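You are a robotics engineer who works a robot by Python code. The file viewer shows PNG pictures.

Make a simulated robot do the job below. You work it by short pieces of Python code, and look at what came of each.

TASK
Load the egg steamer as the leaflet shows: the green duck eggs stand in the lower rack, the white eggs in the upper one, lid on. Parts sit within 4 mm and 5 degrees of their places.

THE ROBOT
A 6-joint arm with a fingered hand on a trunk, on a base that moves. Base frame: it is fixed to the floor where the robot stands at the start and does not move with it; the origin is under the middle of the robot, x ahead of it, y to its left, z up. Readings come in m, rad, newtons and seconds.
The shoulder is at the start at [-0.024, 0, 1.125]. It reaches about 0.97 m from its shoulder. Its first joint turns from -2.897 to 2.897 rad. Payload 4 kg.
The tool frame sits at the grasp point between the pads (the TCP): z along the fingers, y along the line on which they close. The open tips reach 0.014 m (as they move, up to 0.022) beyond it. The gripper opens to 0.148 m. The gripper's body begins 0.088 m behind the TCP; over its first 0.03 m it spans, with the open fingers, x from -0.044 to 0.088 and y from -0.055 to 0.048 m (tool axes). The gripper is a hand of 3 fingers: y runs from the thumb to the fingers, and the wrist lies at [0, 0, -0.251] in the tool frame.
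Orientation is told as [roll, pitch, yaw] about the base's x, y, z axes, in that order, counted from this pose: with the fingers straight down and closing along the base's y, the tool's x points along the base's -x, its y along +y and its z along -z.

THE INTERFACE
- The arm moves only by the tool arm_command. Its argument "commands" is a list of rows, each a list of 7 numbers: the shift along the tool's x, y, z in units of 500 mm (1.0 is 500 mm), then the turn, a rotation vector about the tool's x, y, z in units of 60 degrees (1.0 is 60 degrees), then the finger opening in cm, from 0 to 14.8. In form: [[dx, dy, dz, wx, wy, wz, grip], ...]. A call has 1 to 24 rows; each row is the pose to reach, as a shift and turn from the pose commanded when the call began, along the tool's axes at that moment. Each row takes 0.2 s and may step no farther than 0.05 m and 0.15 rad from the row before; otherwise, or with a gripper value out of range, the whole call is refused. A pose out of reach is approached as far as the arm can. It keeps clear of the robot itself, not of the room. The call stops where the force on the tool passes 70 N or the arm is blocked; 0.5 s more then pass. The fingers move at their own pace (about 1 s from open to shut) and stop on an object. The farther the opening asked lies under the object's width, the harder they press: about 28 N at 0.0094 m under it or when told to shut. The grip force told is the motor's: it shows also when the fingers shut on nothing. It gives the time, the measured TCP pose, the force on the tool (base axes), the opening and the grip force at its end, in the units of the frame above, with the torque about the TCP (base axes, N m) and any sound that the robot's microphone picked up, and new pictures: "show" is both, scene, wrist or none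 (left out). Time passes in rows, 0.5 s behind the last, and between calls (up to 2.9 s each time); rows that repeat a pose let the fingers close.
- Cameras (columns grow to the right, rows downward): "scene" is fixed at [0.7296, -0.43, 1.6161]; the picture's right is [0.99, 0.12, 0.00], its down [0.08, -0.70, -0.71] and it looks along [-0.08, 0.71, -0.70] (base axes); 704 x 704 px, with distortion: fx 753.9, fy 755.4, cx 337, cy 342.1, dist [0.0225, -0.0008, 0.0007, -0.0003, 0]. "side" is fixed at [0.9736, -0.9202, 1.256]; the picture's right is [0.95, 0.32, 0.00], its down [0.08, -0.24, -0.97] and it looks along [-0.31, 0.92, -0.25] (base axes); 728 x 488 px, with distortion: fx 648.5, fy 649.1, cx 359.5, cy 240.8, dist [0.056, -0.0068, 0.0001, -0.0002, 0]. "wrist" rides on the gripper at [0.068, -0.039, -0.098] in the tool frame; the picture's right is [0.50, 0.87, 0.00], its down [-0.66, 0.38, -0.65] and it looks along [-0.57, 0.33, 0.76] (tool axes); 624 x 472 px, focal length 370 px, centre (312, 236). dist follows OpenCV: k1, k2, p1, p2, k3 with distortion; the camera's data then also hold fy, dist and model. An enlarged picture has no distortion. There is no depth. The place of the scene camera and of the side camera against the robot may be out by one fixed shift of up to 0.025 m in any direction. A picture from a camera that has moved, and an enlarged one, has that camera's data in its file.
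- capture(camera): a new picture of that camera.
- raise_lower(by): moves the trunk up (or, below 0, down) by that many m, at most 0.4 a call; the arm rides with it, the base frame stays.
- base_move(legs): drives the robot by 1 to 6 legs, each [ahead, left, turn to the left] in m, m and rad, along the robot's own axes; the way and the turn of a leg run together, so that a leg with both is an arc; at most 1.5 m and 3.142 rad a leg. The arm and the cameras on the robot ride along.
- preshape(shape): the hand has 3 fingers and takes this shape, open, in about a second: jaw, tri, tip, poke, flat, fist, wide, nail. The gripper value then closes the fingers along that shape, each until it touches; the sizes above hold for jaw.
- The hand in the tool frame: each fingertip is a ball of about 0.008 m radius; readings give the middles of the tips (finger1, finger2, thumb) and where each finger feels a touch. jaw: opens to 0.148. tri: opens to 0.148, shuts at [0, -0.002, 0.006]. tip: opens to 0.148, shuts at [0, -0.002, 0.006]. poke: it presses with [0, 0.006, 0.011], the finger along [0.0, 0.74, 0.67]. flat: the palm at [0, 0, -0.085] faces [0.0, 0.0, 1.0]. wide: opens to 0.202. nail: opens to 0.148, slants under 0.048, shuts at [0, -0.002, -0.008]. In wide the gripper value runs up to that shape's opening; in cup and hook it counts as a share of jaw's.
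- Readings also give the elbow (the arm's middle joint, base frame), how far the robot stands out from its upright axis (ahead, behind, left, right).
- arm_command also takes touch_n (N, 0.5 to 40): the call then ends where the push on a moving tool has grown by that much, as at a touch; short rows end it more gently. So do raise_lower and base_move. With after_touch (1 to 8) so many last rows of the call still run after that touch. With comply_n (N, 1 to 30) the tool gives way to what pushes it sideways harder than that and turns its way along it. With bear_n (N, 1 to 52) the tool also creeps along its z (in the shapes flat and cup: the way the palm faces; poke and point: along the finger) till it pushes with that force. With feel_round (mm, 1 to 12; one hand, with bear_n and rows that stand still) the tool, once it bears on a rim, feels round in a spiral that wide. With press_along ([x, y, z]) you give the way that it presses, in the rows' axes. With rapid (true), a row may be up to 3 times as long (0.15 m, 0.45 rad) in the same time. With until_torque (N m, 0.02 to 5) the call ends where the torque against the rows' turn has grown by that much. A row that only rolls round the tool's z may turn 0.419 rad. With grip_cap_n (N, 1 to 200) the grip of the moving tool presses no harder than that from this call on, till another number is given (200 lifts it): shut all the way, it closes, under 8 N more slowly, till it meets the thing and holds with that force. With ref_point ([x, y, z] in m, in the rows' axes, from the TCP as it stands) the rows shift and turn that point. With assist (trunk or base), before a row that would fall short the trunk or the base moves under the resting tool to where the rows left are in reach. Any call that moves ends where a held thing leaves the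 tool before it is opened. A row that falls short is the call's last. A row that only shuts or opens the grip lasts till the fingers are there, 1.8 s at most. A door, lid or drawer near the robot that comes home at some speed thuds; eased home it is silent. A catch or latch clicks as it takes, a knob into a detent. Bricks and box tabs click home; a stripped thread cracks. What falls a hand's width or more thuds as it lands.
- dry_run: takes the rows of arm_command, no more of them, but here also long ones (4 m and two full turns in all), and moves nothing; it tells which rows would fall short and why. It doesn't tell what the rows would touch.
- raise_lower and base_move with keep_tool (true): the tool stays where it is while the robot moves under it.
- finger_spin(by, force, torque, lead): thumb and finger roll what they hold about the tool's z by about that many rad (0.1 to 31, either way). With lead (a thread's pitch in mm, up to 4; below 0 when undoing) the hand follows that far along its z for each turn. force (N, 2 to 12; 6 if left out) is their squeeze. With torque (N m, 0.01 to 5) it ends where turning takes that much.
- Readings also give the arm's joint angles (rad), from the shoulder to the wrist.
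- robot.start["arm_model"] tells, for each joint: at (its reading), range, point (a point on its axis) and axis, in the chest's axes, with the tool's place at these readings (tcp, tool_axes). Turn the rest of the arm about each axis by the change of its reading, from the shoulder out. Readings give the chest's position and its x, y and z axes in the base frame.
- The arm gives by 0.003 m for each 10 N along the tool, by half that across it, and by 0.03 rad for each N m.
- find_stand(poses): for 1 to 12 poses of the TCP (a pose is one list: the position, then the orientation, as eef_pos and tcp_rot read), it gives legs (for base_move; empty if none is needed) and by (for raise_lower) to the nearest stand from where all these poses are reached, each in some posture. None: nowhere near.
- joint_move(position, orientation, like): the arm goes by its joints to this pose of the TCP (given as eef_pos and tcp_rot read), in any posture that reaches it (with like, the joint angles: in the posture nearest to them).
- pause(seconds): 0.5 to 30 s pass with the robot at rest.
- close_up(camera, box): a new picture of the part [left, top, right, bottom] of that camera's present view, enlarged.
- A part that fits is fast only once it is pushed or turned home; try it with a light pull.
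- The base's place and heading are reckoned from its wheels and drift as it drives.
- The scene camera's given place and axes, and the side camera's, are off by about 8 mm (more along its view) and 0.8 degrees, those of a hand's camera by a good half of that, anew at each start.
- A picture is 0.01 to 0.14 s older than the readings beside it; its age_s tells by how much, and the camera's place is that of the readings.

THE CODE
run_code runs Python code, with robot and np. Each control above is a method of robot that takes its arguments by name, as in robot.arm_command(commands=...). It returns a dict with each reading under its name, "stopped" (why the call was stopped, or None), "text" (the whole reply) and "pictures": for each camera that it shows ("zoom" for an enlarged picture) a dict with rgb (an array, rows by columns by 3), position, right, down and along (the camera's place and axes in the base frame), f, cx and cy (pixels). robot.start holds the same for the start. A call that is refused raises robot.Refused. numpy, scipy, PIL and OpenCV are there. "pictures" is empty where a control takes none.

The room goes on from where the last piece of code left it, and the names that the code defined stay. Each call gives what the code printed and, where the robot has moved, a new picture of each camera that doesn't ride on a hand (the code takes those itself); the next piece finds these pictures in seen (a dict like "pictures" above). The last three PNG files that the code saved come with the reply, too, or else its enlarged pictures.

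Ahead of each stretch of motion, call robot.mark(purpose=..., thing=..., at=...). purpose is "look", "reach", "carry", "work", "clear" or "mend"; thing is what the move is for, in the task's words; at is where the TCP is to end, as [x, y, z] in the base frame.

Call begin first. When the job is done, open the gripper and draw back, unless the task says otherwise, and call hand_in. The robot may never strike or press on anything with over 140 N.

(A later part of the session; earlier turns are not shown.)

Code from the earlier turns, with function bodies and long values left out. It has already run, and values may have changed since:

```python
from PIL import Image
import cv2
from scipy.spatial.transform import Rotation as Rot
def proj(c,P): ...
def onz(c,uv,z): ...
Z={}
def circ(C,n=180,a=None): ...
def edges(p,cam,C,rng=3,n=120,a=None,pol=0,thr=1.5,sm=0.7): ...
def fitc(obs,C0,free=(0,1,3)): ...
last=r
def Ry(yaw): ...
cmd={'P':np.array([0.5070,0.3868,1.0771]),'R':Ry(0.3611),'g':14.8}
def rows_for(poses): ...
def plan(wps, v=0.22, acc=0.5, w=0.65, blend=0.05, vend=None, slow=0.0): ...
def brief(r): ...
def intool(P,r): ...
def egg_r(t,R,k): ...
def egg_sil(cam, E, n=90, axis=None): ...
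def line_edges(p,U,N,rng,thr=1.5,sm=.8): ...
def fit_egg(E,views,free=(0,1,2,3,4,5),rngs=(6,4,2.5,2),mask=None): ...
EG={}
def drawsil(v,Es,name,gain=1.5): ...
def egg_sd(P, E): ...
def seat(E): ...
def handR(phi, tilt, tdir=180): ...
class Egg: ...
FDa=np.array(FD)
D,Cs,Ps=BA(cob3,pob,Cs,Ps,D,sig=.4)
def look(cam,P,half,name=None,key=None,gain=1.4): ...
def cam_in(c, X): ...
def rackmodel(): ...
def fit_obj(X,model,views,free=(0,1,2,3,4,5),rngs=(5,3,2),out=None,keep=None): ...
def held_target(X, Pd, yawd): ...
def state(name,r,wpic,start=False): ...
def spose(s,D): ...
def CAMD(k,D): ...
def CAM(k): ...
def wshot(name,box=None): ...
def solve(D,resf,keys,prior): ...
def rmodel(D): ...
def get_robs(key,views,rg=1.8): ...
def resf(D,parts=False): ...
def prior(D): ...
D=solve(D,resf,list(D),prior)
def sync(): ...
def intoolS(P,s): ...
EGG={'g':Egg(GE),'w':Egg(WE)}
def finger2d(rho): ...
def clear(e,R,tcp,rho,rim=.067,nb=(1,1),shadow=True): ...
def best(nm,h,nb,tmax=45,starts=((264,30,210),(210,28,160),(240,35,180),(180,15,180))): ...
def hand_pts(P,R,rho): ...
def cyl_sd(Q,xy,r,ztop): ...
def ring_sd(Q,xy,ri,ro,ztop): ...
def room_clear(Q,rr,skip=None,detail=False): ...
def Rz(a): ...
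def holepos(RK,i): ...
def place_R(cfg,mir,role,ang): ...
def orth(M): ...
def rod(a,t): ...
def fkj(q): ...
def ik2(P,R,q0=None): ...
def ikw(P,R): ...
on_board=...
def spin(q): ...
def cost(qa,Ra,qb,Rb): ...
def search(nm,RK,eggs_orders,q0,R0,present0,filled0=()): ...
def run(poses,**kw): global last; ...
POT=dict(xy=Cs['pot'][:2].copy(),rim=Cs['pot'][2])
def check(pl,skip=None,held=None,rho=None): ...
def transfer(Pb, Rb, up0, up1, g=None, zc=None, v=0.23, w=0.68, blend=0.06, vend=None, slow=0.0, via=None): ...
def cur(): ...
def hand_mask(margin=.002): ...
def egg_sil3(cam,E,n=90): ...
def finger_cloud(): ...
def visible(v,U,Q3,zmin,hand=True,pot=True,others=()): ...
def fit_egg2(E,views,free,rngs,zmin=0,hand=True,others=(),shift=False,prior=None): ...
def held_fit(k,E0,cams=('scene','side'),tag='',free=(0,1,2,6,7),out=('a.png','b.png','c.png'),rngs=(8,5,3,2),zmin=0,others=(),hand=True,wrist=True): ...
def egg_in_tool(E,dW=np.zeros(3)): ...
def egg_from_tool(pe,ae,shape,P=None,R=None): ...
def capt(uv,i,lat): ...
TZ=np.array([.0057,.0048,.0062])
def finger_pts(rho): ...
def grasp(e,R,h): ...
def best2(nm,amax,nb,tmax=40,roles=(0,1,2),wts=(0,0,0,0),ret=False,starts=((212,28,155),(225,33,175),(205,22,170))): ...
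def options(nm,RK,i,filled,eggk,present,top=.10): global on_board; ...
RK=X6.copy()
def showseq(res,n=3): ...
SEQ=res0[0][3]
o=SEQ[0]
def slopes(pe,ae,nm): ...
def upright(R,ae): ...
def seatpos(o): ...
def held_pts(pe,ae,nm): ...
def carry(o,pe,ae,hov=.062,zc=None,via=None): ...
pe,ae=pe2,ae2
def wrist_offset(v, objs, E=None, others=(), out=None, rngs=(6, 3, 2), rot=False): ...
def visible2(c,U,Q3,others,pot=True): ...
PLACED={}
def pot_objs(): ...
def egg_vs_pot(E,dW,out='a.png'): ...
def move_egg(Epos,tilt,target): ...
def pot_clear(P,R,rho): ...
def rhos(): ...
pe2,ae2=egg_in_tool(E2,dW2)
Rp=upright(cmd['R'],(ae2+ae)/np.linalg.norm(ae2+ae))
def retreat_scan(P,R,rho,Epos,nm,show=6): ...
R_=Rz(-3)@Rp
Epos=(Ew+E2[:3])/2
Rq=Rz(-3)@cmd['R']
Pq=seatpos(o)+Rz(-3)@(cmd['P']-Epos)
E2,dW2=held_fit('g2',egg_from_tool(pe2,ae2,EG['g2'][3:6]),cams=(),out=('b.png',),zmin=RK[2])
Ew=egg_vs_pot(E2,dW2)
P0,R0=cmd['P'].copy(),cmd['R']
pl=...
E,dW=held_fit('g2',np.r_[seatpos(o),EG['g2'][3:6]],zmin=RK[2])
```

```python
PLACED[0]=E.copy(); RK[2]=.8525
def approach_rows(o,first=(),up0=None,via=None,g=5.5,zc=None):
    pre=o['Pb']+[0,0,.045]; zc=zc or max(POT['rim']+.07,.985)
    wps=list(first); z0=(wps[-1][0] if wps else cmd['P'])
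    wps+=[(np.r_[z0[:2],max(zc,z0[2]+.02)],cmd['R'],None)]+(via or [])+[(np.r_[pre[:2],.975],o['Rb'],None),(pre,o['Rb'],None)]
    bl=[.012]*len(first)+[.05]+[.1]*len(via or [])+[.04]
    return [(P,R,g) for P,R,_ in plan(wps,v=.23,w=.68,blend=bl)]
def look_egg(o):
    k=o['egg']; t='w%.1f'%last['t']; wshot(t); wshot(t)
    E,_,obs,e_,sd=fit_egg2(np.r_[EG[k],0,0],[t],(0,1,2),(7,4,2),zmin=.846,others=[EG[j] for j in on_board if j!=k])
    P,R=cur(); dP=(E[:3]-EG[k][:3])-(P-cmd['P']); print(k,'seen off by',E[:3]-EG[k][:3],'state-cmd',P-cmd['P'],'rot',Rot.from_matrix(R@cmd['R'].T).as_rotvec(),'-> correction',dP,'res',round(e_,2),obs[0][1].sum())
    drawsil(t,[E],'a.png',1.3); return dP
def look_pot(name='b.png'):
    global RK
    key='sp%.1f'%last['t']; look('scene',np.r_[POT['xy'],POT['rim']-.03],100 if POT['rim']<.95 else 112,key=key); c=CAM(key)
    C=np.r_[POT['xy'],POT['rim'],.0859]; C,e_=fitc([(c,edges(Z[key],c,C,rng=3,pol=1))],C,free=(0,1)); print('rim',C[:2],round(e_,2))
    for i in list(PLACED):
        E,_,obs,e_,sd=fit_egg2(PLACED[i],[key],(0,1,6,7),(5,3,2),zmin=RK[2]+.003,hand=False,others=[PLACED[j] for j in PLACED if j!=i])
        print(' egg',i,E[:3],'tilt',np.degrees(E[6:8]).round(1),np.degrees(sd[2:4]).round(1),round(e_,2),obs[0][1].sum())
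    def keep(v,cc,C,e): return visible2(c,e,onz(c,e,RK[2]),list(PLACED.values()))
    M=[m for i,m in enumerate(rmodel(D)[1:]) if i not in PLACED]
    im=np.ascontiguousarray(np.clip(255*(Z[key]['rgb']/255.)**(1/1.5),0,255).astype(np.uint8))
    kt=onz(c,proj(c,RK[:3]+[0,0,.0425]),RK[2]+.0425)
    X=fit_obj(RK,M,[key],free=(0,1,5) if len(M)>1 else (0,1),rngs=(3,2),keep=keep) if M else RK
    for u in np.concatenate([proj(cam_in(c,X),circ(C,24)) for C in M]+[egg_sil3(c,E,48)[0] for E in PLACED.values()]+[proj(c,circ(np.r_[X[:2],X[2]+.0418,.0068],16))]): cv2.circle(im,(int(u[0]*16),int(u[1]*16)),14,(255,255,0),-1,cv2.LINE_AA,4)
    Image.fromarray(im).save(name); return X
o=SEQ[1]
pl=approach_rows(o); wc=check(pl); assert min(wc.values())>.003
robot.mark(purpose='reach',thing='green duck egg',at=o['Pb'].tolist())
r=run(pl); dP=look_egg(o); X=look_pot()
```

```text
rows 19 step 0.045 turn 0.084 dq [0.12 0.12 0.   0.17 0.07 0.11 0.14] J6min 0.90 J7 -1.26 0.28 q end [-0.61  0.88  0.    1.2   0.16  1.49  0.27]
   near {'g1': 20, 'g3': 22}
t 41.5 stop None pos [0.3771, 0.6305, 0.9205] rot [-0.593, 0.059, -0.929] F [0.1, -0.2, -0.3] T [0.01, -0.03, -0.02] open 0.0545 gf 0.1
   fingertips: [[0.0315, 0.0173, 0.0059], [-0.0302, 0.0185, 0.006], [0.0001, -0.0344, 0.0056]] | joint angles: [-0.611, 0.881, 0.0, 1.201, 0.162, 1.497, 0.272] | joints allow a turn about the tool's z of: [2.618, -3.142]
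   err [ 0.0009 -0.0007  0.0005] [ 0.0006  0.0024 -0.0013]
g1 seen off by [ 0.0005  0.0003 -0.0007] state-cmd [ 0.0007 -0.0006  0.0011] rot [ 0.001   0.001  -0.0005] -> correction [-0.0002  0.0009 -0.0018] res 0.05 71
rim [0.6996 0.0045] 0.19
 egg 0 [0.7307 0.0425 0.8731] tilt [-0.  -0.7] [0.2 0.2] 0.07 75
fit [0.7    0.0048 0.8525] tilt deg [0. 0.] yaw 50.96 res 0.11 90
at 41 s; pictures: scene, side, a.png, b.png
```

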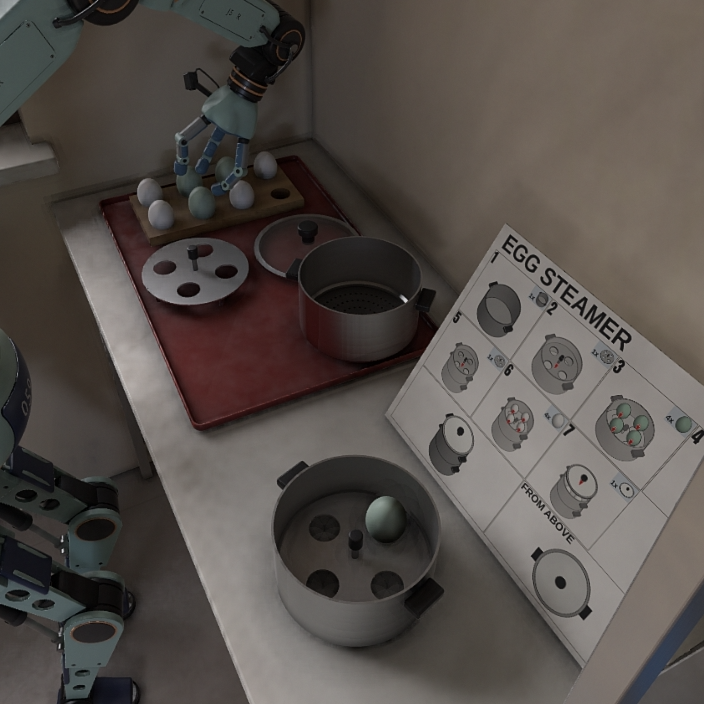

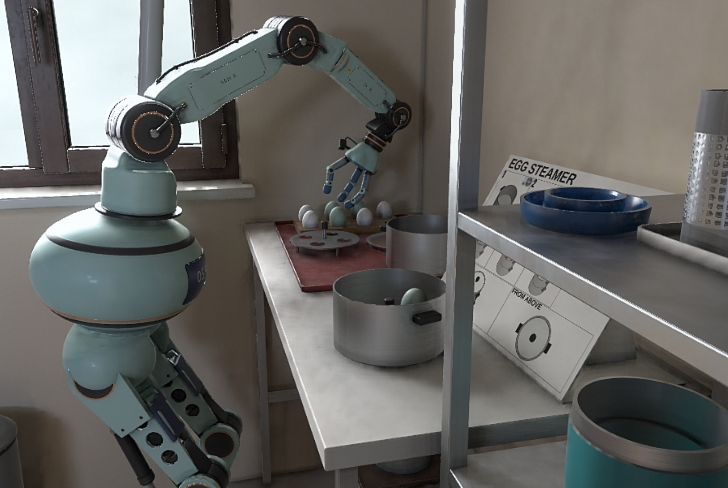

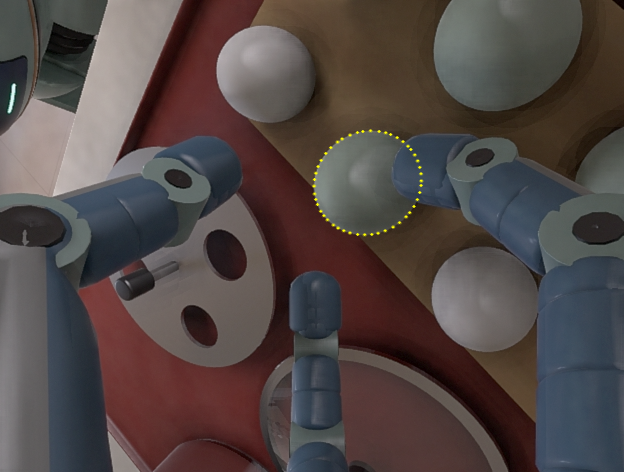

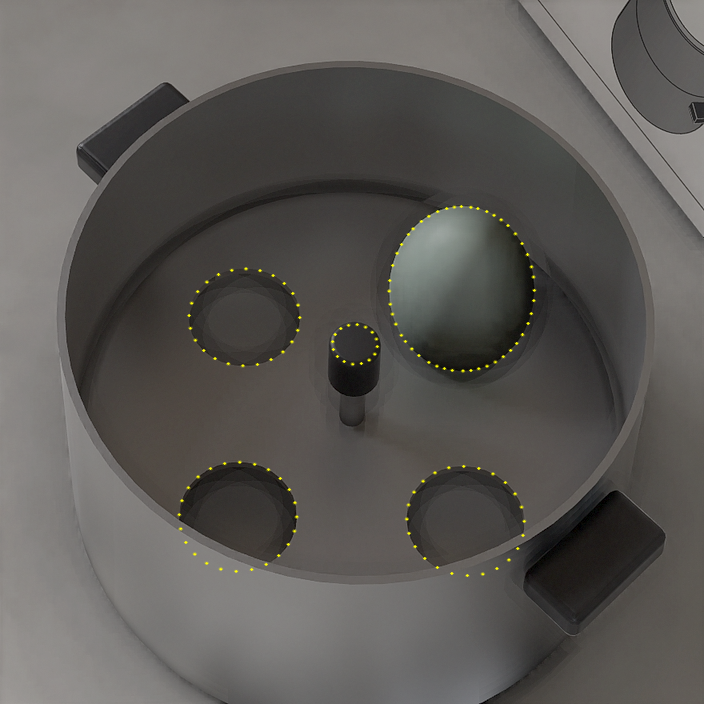

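```python
RK=X.copy()
def grip_egg(o,dP,gs=(5.5,4.9)):
    k=o['egg']; G=o['Pb']+dP*[.8,.8,.7]; Rg=o['Rb']
    pl=[(P,R,gs[0]) for P,R,_ in plan([(G,Rg,None)],v=.07,acc=.25)]; pl[-1]=(G,Rg,gs[1])
    out=[]
    for P,R,g in pl:
        T=(FDa*(g/200+.008)+TZ[:,None]*[0,0,1])@R.T+P-dP; Q,rr=hand_pts(P-dP,R,g/200+.008)
        out.append((round(((EGG[k[0]].sd(T-EG[k][:3])-.0069)*1e3).min(),1),round(room_clear(Q,rr,k)*1e3,1)))
    print('gaps',[(float(a),float(b)) for a,b in out]); assert min(a for a,b in out)>0 and min(b for a,b in out)>1
    robot.mark(purpose='reach',thing='green duck egg' if k[0]=='g' else 'white egg',at=G.tolist())
    run(pl+[(G,Rg,gs[1]),(G,Rg,0.),(G,Rg,0.)],grip_cap_n=7.5)
    E,dW=held_fit(k,EG[k],zmin=.846,others=[EG[j] for j in on_board if j!=k]); pe,ae=egg_in_tool(E,dW); print('moved',E[:3]-EG[k][:3],'in tool',pe,ae,'planned',o['R'].T@-o['tcp'],o['R'][2]); slopes(pe,ae,k[0])
    return pe,ae
pe,ae=grip_egg(o,dP)
```

```text
gaps [(17.5, 20.6), (11.0, 14.6), (6.3, 9.8), (4.0, 6.9), (0.9, 5.7)]
t 43.7 stop None pos [0.3767, 0.6314, 0.8756] rot [-0.591, 0.06, -0.929] F [0.8, 0.2, 1.2] T [0.01, -0.02, 0.0] open 0.0416 gf 7.7
   mean force: [0.34, 0.4, 0.21] | fingertips: [[0.0248, 0.0152, 0.0055], [-0.0229, 0.0127, 0.0058], [0.0002, -0.0284, 0.0061]] | touch: [[0.0203, 0.0121, 0.0084], [-0.0181, 0.0108, 0.0065], [0.0004, -0.0219, 0.0045]] | joint angles: [-0.606, 0.958, 0.0, 1.192, 0.161, 1.431, 0.257] | joints allow a turn about the tool's z of: [2.618, -3.142]
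   err [ 0.0006 -0.0005  0.0019] [ 0.0026  0.0014 -0.0014]
g1 egg [0.3712 0.6298 0.865 ] tilt [-0.8 -0.2] +- [0.2 0.1] wrist shift [-0.0001 -0.001   0.0011] res 0.13 [70, 41, 41]
moved [-0.      0.      0.0002] in tool [0.0025 0.0022 0.0119] [ 0.0714 -0.5519 -0.8308] planned [0.0012 0.0017 0.0113] [ 0.057  -0.5566 -0.8288]
touch off surface [-0.0024 -0.0001 -0.0006] slopes [14. 18.  0.]
at 44 s; pictures: scene, side, a.png, b.png, c.png
```

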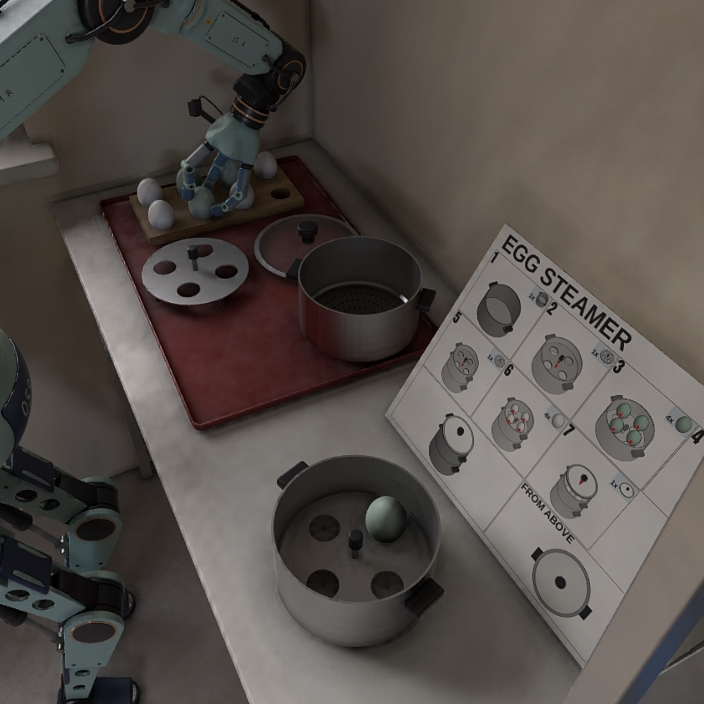

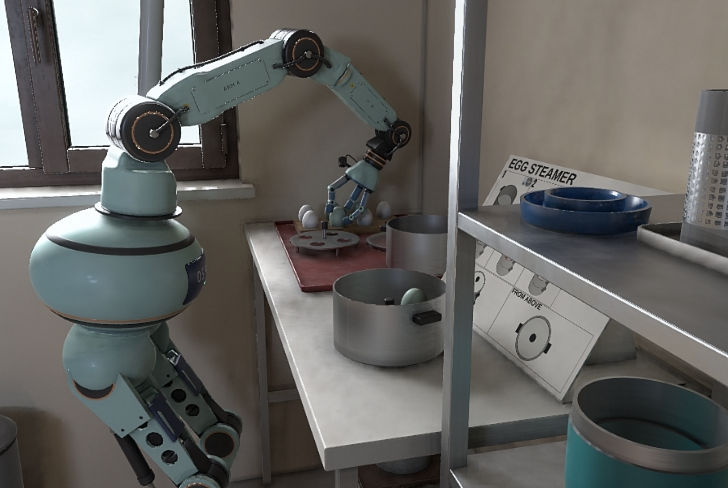

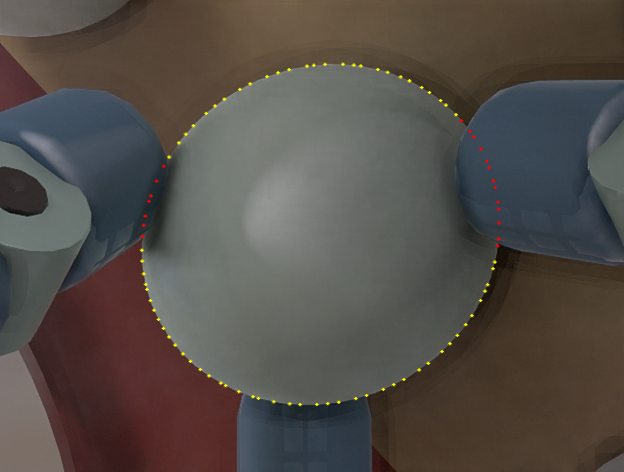

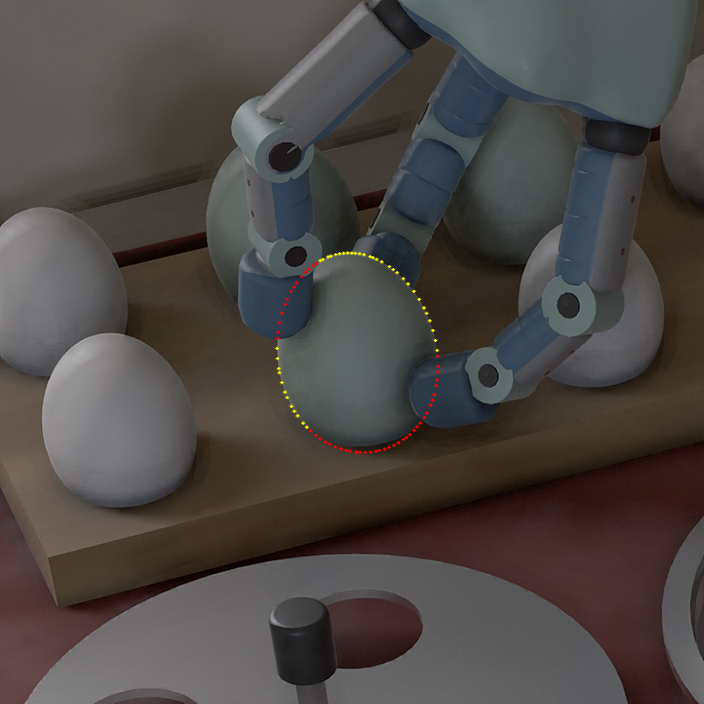

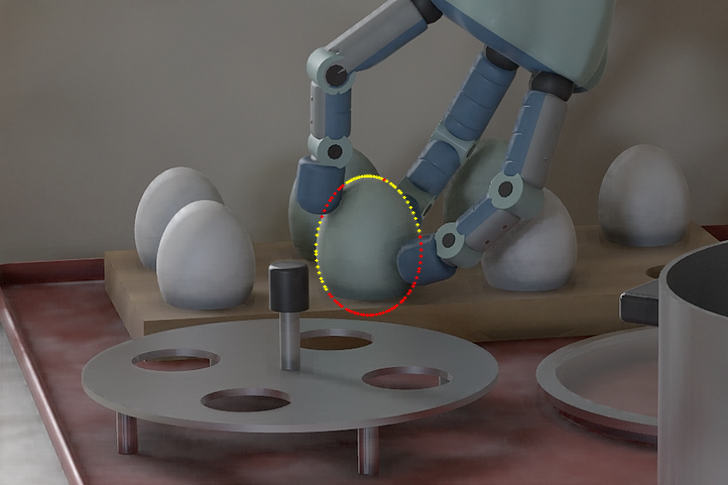

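```python
def best_yaw(o,Rp,pe,rel=.0033,verbose=True):
    rs=[]
    for dy in np.arange(-10,10.1,.5):
        R_=Rz(dy)@Rp; P_=seatpos(o)-R_@pe; a=pot_clear(P_,R_,rhos()); b=pot_clear(P_,R_,rhos()+rel)
        wt=lambda k,v:v-1. if k.startswith('egg') else (v+.5 if k=='wall' else (9 if k=='floor' else v))
        vals=np.array([wt(k,v) for c in (a,b) for k,v in c.items()]); rs.append((-np.log(np.exp(-vals*1.5).sum()),dy,a,b))
    _,dy,a,b=max(rs,key=lambda x:x[0])
    if verbose: print('yaw',dy,'held',a,'open',b)
    return dy
def carry(o,pe,ae,hov=.062,zc=None,via=None):
    Rp=upright(o['R'],ae); Rp=Rz(best_yaw(o,Rp,pe))@Rp; Pp=seatpos(o)-Rp@pe; H_=Pp+[0,0,hov]; zc=zc or Pp[2]+.108
    Pa,Ra=cmd['P'],cmd['R']
    wps=[(np.r_[Pa[:2],.985],Ra,None)]+(via or [])+[(np.r_[H_[:2],zc],Rp,None),(H_,Rp,None)]
    pl=[(P,R,0.) for P,R,_ in plan(wps,v=.2,acc=.35,w=.66,blend=[.06]+[.1]*len(via or [])+[.03])]
    wc=check(pl,skip=o['egg'],held=held_pts(pe,ae,o['egg'][0]),rho=.029); return pl,wc
def hover_look(o,pe,ae):
    k=o['egg']; wshot('wtmp')
    E2,dW2=held_fit(k,egg_from_tool(pe,ae,EG[k][3:6]),others=list(PLACED.values()),out=(None,'b.png','c.png')); pe2,ae2=egg_in_tool(E2,dW2); print('in tool',pe2,ae2)
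    Ew=egg_vs_pot(E2,dW2); print('target',seatpos(o)); return E2,Ew,pe2,ae2
pl,wc=carry(o,pe,ae); assert min(wc.values())>.002
robot.mark(purpose='carry',thing='green duck egg',at=o['P'].tolist())
r=run(pl); 
if not r['stopped']:
    on_board.discard(o['egg']); E2,Ew,pe2,ae2=hover_look(o,pe,ae)
```

```text
yaw 0.5 held {'wall': 6.3, 'knob': 5.2, 'floor': 7.6, 'egg0': 6.9} open {'wall': 3.9, 'knob': 6.8, 'floor': 6.6, 'egg0': 7.3}
rows 23 step 0.040 turn 0.060 dq [0.09 0.1  0.   0.16 0.01 0.08 0.04] J6min 1.43 J7 -0.15 0.28 q end [ 0.65  1.04  0.    0.8   0.07  1.78 -0.15]
   near {'board': -3, 'w2': 26, 'g3': 10, 'w1': 27, 'g4': 15, 'pot': 17}
Traceback (most recent call last):
  File "code56", line 21, in <module>
    pl,wc=carry(o,pe,ae); assert min(wc.values())>.002
                                 ^^^^^^^^^^^^^^^^^^^^^
AssertionError
at 44 s; pictures: none, as the robot has not moved
```

```python
def ok(wc,m=.002): assert min(v for k,v in wc.items() if k!='board')>m
ok(wc)
robot.mark(purpose='carry',thing='green duck egg',at=o['P'].tolist())
r=run(pl); 
if not r['stopped']:
    on_board.discard(o['egg']); E2,Ew,pe2,ae2=hover_look(o,pe,ae)
```

```text
t 48.7 stop None pos [0.6647, 0.031, 0.9443] rot [-0.591, 0.073, -1.757] F [-0.1, -0.2, -0.5] T [-0.02, -0.02, 0.03] open 0.0407 gf 6.8
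   fingertips: [[0.0248, 0.0152, 0.0055], [-0.0228, 0.0138, 0.0062], [-0.0007, -0.0273, 0.0047]] | touch: [[0.0206, 0.0127, 0.0083], [-0.0183, 0.0127, 0.0073], [0.0001, -0.0214, 0.0048]] | joint angles: [0.646, 1.04, 0.0, 0.806, 0.075, 1.785, -0.147] | joints allow a turn about the tool's z of: [3.142, -2.793]
   err [-0.0013 -0.0006 -0.0015] [ 0.0024  0.0043 -0.0024]
g1 egg [0.6589 0.0354 0.9324] tilt [0.7 3.1] +- [0.1 0.1] wrist shift [-0.0026 -0.0001 -0.0001] res 0.27 [69, 23, 41]
in tool [0.0027 0.003  0.0123] [ 0.0708 -0.509  -0.8579]
wrist offset [-0.0024 -0.0015  0.0012  0.0081  0.0056  0.0067] res 0.21 [67, 6, 16, 48]
egg by wrist+pot [0.6588 0.0348 0.9335] by fixed [0.6589 0.0354 0.9324]
target [0.6619 0.0357 0.8728]
at 49 s; pictures: scene, side, b.png, c.png, a.png
```

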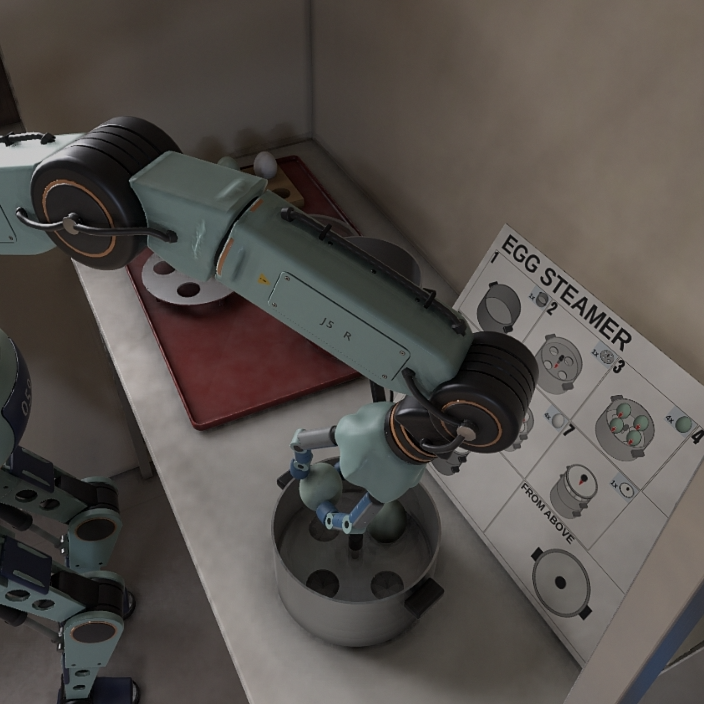

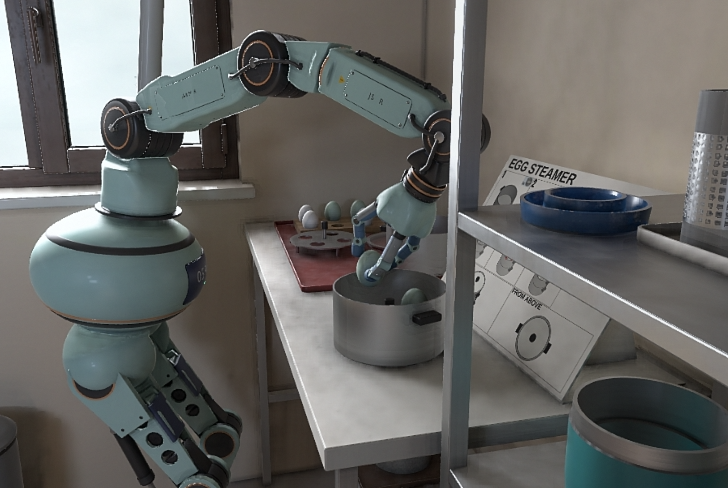

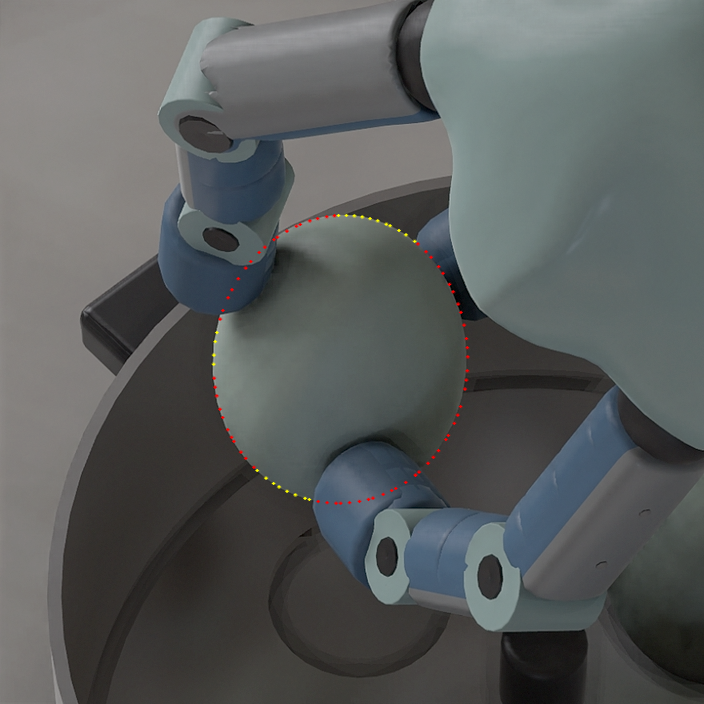

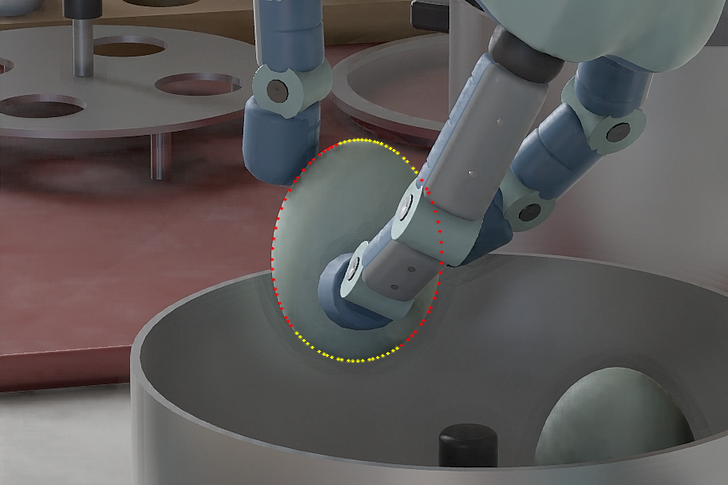

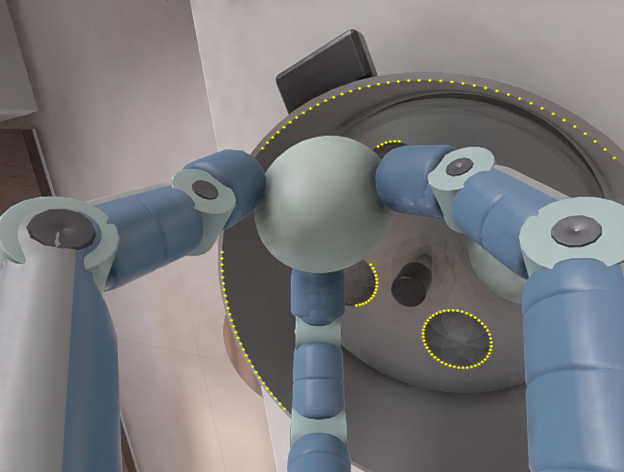

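```python
def lower(o,E2,Ew,pe2,ae2,gain=.9,above=.004):
    Epos=(Ew+E2[:3])/2; Rp=upright(cmd['R'],ae2); dy=best_yaw(o,Rp,pe2)
    dR=Rz(dy)@Rot.from_rotvec([-E2[6]*gain,-E2[7]*gain,0]).as_matrix(); tgt=seatpos(o)+[0,0,above]
    Pq=tgt+dR@(cmd['P']-Epos); Rq=dR@cmd['R']; mid=Pq+[0,0,(cmd['P'][2]-Pq[2])*.7]
    run([(P,R,0.) for P,R,_ in plan([(mid,Rq,None),(Pq,Rq,None)],v=.065,acc=.2,blend=.008)])
    return low_look(o,pe2,ae2)
def low_look(o,pe2,ae2):
    k=o['egg']; wshot('wtmp')
    E2,dW2=held_fit(k,egg_from_tool(pe2,ae2,EG[k][3:6]),others=list(PLACED.values()),out=(None,'b.png','c.png'),zmin=RK[2]+.001); pe2,ae2=egg_in_tool(E2,dW2); print('in tool',pe2,ae2)
    Ew=egg_vs_pot(E2,dW2); print('target',seatpos(o)); return E2,Ew,pe2,ae2
E2,Ew,pe2,ae2=lower(o,E2,Ew,pe2,ae2)
```

```text
yaw 2.0 held {'wall': 6.0, 'knob': 4.4, 'floor': 9.0, 'egg0': 11.0} open {'wall': 3.5, 'knob': 5.9, 'floor': 8.0, 'egg0': 11.3}
t 50.3 stop None pos [0.6678, 0.0331, 0.8884] rot [-0.539, 0.072, -1.718] F [-0.7, 0.1, -0.6] T [-0.02, -0.01, 0.01] open 0.0405 gf 7.5
   fingertips: [[0.0248, 0.0157, 0.0058], [-0.0228, 0.0138, 0.0062], [-0.0007, -0.0273, 0.0047]] | touch: [[0.0207, 0.0132, 0.0077], [-0.0176, 0.0115, 0.0077], [0.0003, -0.0208, 0.0048]] | joint angles: [0.632, 1.075, 0.0, 0.88, 0.068, 1.627, -0.176] | joints allow a turn about the tool's z of: [3.142, -2.793]
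   err [-0.0008  0.0006 -0.0016] [ 0.0025  0.0028 -0.002 ]
g1 egg [0.6649 0.0351 0.8772] tilt [0.2 0.4] +- [0.1 0.2] wrist shift [-0.0004 -0.0012  0.0011] res 0.22 [69, 18, 13]
in tool [0.0025 0.0033 0.0126] [ 0.0698 -0.5065 -0.8594]
wrist offset [-0.0032 -0.0019  0.0013  0.0119 -0.0017  0.0019] res 0.14 [37, 23, 48]
egg by wrist+pot [0.6625 0.0358 0.8766] by fixed [0.6649 0.0351 0.8772]
target [0.6619 0.0357 0.8728]
at 50 s; pictures: scene, side, b.png, c.png, a.png
```

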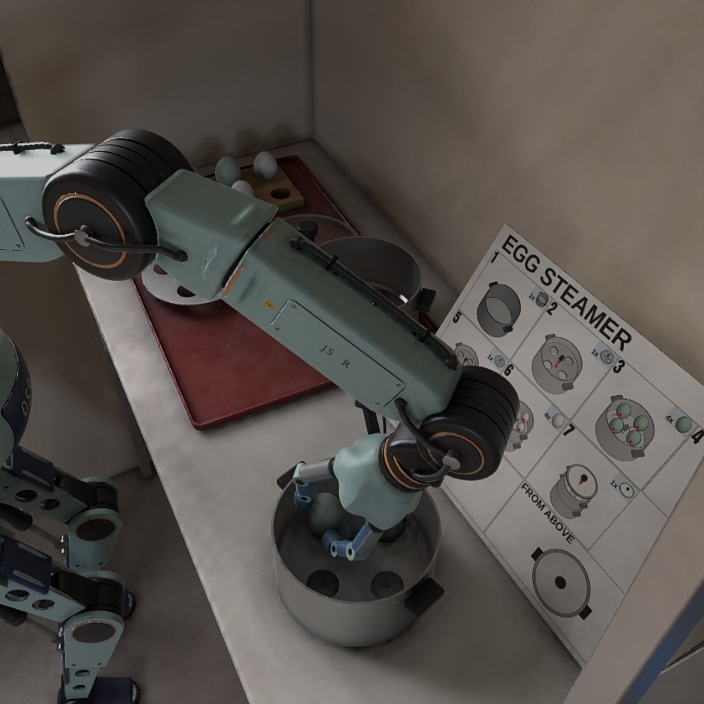

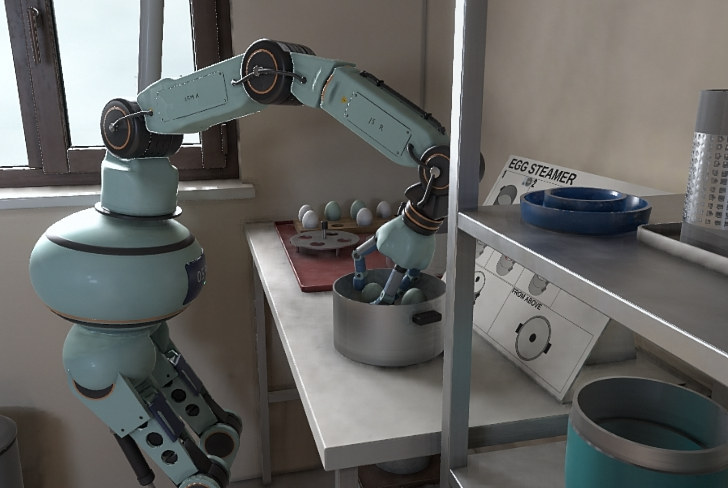

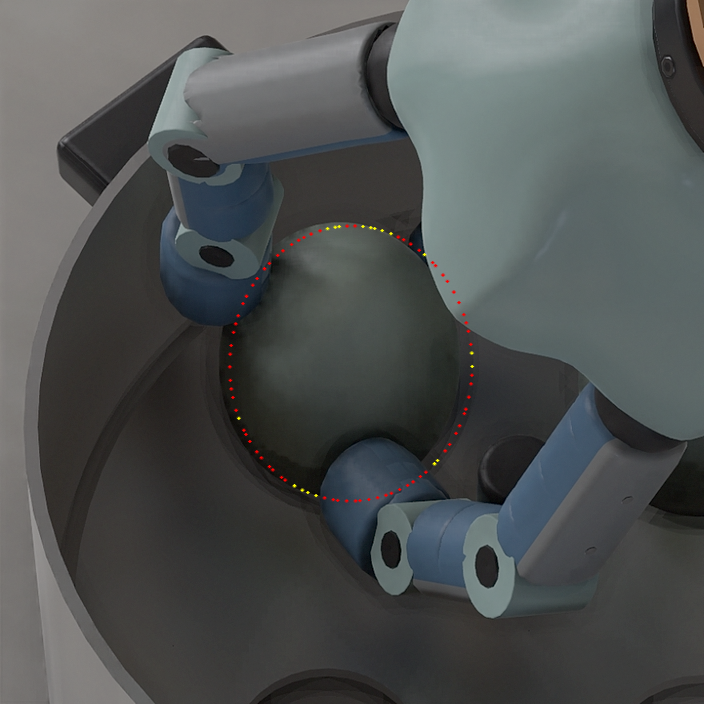

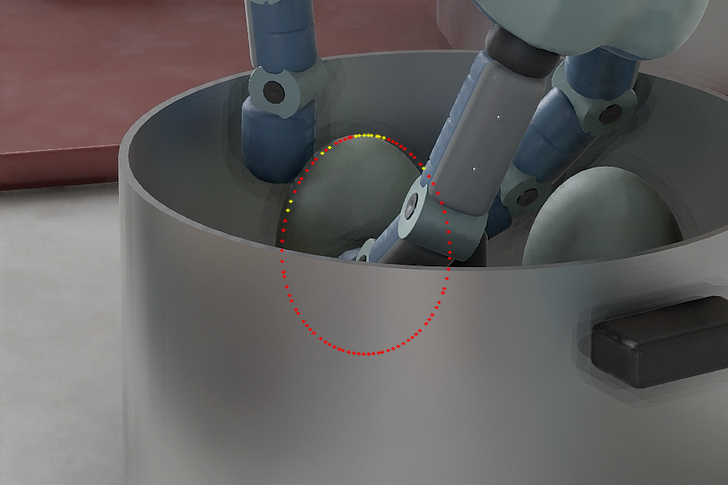

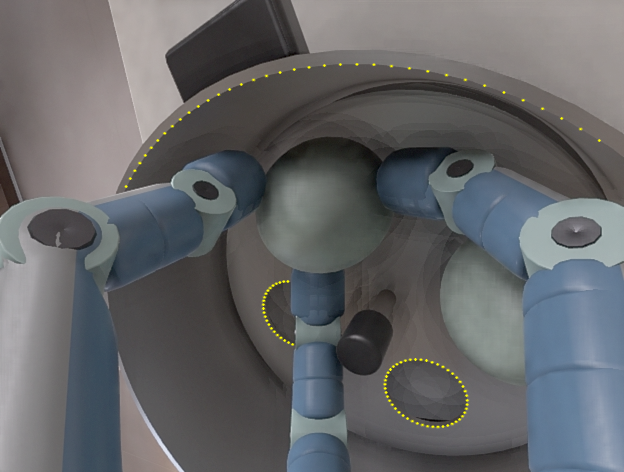

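```python
def seat_egg(o,Epos,pe2,ae2):
    Pq=seatpos(o)+(cmd['P']-Epos); Rq=cmd['R']; gap=Epos[2]-seatpos(o)[2]
    zs=[z for z in (.006,.004,.0025,.0012) if z<gap-.0008]+[0,-.001,-.002,-.003]
    r=run([(Pq+[0,0,z],Rq,0.) for z in zs],touch_n=2.0); print('stopped at',cmd['P']-Pq)
    k=o['egg']; wshot('wtmp')
    E2,dW2=held_fit(k,egg_from_tool(pe2,ae2,EG[k][3:6]),cams=(),out=('b.png',),zmin=RK[2]+.001,others=list(PLACED.values())); print('in tool',*egg_in_tool(E2,dW2))
    Ew=egg_vs_pot(E2,dW2); print('target',seatpos(o))
    ro=np.full(3,.0315 if k[0]=='g' else .03)+[.0005,-.0005,0]
    pe,ae=egg_in_tool(E2,dW2); R=cmd['R']; print(pot_clear(seatpos(o)-R@pe,R,ro)); d=retreat_scan(seatpos(o)-R@pe,R,ro,seatpos(o),k[0],3)
    return E2,Ew,d
E2,Ew,dret=seat_egg(o,Ew,pe2,ae2)
```

```text
t 52.0 stop stopped in row 6: the force on the tool changed by as much as was asked; the commanded pose now lies on the row's line, as far along as the tool got pos [0.6677, 0.0315, 0.8844] rot [-0.539, 0.072, -1.718] F [-1.7, 0.1, -0.2] T [0.02, 0.02, 0.01] open 0.0405 gf 7.6
   fingertips: [[0.0237, 0.016, 0.006], [-0.0228, 0.0138, 0.0062], [-0.0007, -0.0273, 0.0047]] | touch: [[0.0202, 0.013, 0.0081], [-0.0174, 0.0118, 0.008], [0.0002, -0.0212, 0.0043]] | joint angles: [0.632, 1.079, 0.0, 0.881, 0.068, 1.62, -0.178] | joints allow a turn about the tool's z of: [3.142, -2.793] | stopped in row 6: the force on the tool changed by as much as was asked; the commanded pose now lies on the row's line, as far along as the tool got
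   err [-0.0004 -0.001   0.    ] [ 0.0025  0.0028 -0.002 ]
stopped at [ 0.      0.     -0.0019]
g1 egg [0.6647 0.036  0.8726] tilt [0.4 0.7] +- [0.2 0.2] wrist shift [0. 0. 0.] res 0.18 [66]
in tool [0.0024 0.003  0.0125] [ 0.068  -0.5017 -0.8624]
wrist offset [-0.0035 -0.0018  0.0011  0.0105 -0.0037  0.0037] res 0.13 [33, 25, 48]
egg by wrist+pot [0.6618 0.0353 0.8731] by fixed [0.6647 0.036  0.8726]
target [0.6619 0.0357 0.8728]
{'wall': 2.8, 'knob': 5.7, 'floor': 7.9, 'egg0': 11.5}
  dir [0.1 0.4] room 0.3 egg 0.2
  dir [0.2 0.3] room 0.2 egg 0.3
  dir [0.1 0.3] room 1.8 egg 0.1
  dir [-0. -0.] room 2.8 egg -0.5
at 52 s; pictures: scene, side, b.png, a.png
```

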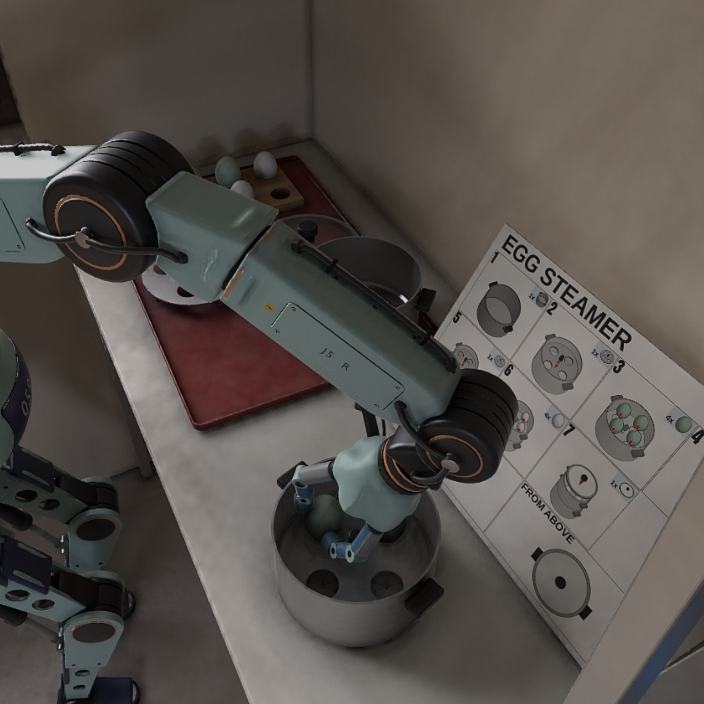

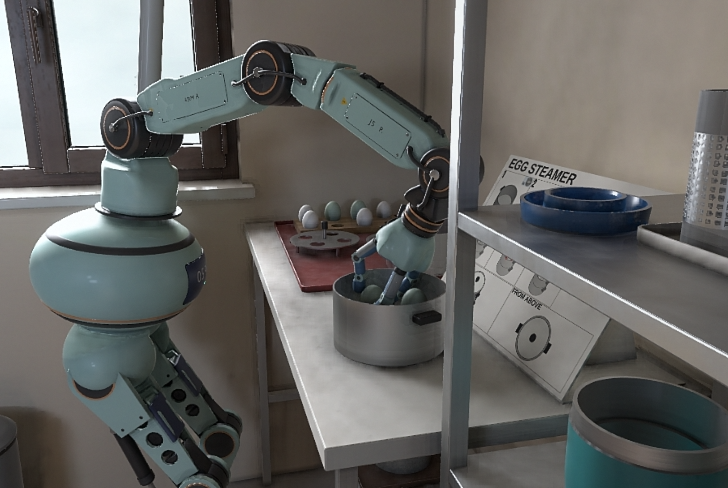

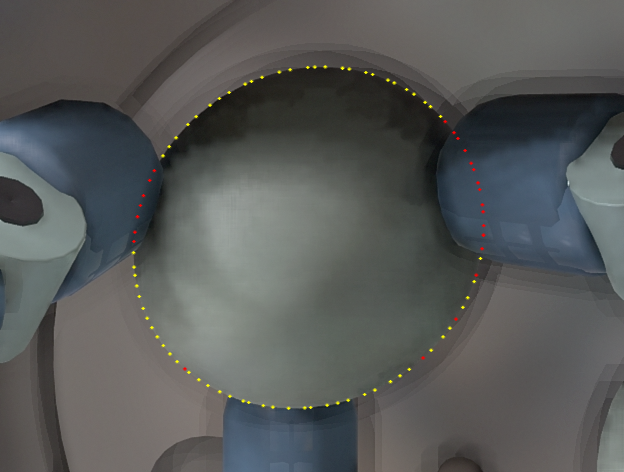

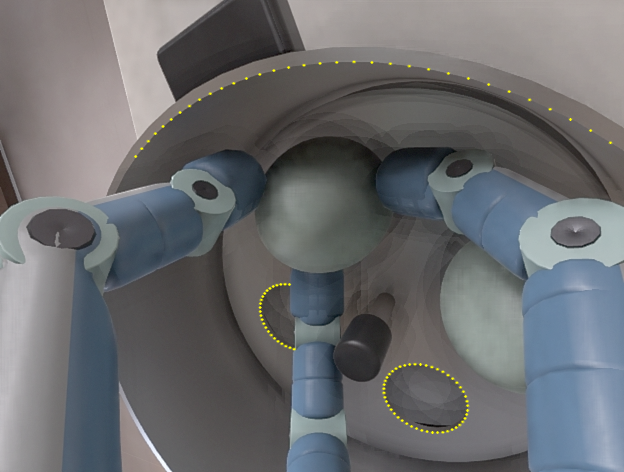

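```python
def release_rows(g,d,nxt=None,g2=5.5,via=None,zc=None):
    P0,R0=cmd['P'].copy(),cmd['R']; d=np.array(d,float)
    rows=[(P0,R0,g),(P0,R0,g)]+[(P0+d*s,R0,g) for s in (.002,.007,.016)]
    return rows,P0+d*.016,R0
def leave_and_approach(o_next,g,d,via=None,g2=5.5,pose=None):
    rows,P1,R1=release_rows(g,d); keep=dict(cmd); cmd.update(P=P1,R=R1)
    zc=max(POT['rim']+.07,.985); pre=o_next['Pb']+[0,0,.045]
    wps=[(np.r_[P1[:2]+np.array(d[:2])*.02,POT['rim']+.03],R1,None),(np.r_[P1[:2]+np.array(d[:2])*.02,zc],R1,None)]+(via or [])+[(np.r_[pre[:2],.975],o_next['Rb'],None),(pre,o_next['Rb'],None)]
    pl=plan(wps,v=.23,w=.68,blend=[.005,.05]+[.1]*len(via or [])+[.04]); cmd.update(keep)
    pl=[(P,R,g if (P[2]<POT['rim']+.045 and np.linalg.norm(P[:2]-POT['xy'])<.13) else g2) for P,R,_ in pl[1:]]
    return rows,pl
PLACED[o['hole']]=np.r_[seatpos(o),E2[3:]]
on=SEQ[2]; rows,pl=leave_and_approach(on,4.9,[.05,.1,1]); wc=check(rows+pl); ok(wc,0)
robot.mark(purpose='clear',thing='green duck egg',at=pl[2][0].tolist())
print(len(rows),len(pl),[np.round(p[0][2],3) for p in (rows+pl)[:10]])
```

```text
rows 25 step 0.046 turn 0.062 dq [0.1  0.11 0.   0.19 0.01 0.09 0.05] J6min 1.39 J7 -0.18 0.38 q end [-0.71  0.99  0.    1.    0.2   1.58  0.38]
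   near {'wallL': 25, 'board': 15, 'g3': 20, 'pot': 2}
5 20 [np.float64(0.884), np.float64(0.884), np.float64(0.886), np.float64(0.891), np.float64(0.9), np.float64(0.945), np.float64(0.984), np.float64(0.987), np.float64(0.987), np.float64(0.986)]
at 52 s; pictures: none, as the robot has not moved
```

```python
def leave_and_approach(o_next,g,d,via=None,g2=5.5):
    P0,R0=cmd['P'].copy(),cmd['R']; d=np.array(d,float)
    rows=[(P0+d*s,R0,g) for s in (.002,.007)]; P1=rows[-1][0]; keep=dict(cmd); cmd.update(P=P1)
    zc=max(POT['rim']+.07,.985); pre=o_next['Pb']+[0,0,.045]; xy=P1[:2]+d[:2]*.02
    wps=[(np.r_[xy,P1[2]+.02],R0,None),(np.r_[xy,zc],R0,None)]+(via or [])+[(np.r_[pre[:2],.975],o_next['Rb'],None),(pre,o_next['Rb'],None)]
    pl=plan(wps,v=.23,w=.68,blend=[.008,.05]+[.1]*len(via or [])+[.04]); cmd.update(keep)
    return rows+[(P,R,g if (P[2]<POT['rim']+.045 and np.linalg.norm(P[:2]-POT['xy'])<.13) else g2) for P,R,_ in pl]
def go_next(o,on,g,pl):
    nm=lambda k:'green duck egg' if k[0]=='g' else 'white egg'
    robot.mark(purpose='clear',thing=nm(o['egg']),at=(cmd['P']+[0,0,.08]).tolist())
    run([(cmd['P'],cmd['R'],g)])
    robot.mark(purpose='reach',thing=nm(on['egg']),at=on['Pb'].tolist())
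    return run(pl)
pl=leave_and_approach(on,4.9,[.05,.1,1]); wc=check(pl); ok(wc,0); print([round(float(p[0][2]),3) for p in pl[:8]])
r=go_next(o,on,4.9,pl); o=on
dP=look_egg(o); X=look_pot()
```

```text
rows 23 step 0.046 turn 0.060 dq [0.1  0.11 0.   0.18 0.01 0.08 0.05] J6min 1.38 J7 -0.18 0.38 q end [-0.71  0.99  0.    1.    0.2   1.58  0.38]
   near {'wallL': 25, 'board': 17, 'g3': 20, 'pot': 2}
[0.886, 0.891, 0.904, 0.936, 0.978, 0.987, 0.987, 0.986]
t 53.2 stop None pos [0.6677, 0.0314, 0.8843] rot [-0.539, 0.072, -1.718] F [1.0, 0.7, -0.4] T [-0.01, 0.02, 0.01] open 0.0487 gf 0.0
   mean force: [-0.01, 0.0, 0.33] | fingertips: [[0.0285, 0.0159, 0.0062], [-0.0275, 0.0164, 0.0063], [0.0002, -0.0315, 0.006]] | joint angles: [0.634, 1.079, 0.0, 0.881, 0.068, 1.62, -0.176] | joints allow a turn about the tool's z of: [3.142, -2.793]
   err [-0.0004 -0.0011 -0.0001] [ 0.0025  0.0028 -0.002 ]
t 58.2 stop None pos [0.337, 0.6922, 0.9223] rot [-0.591, 0.053, -0.926] F [0.4, 0.3, -0.4] T [-0.02, -0.01, -0.01] open 0.0549 gf 0.1
   fingertips: [[0.0302, 0.0171, 0.0057], [-0.0308, 0.0174, 0.0053], [0.0002, -0.0351, 0.006]] | joint angles: [-0.714, 0.988, 0.0, 0.991, 0.201, 1.583, 0.382] | joints allow a turn about the tool's z of: [2.618, -3.316]
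   err [-0.001  -0.0001  0.0021] [-0.003  -0.0028  0.0016]
g3 seen off by [-0.      0.0001 -0.0008] state-cmd [-0.0005  0.      0.002 ] rot [-0.0028 -0.0022  0.0009] -> correction [ 0.0005  0.0001 -0.0028] res 0.06 71
rim [0.6996 0.0045] 0.19
 egg 0 [0.7305 0.0427 0.8731] tilt [ 0.3 -0.9] [0.2 0.3] 0.08 74
 egg 1 [0.6618 0.0358 0.8728] tilt [0.  0.4] [0.2 0.3] 0.07 66
fit [0.6997 0.005  0.8525] tilt deg [0. 0.] yaw 50.88 res 0.09 53
at 58 s; pictures: scene, side, a.png, b.png
```

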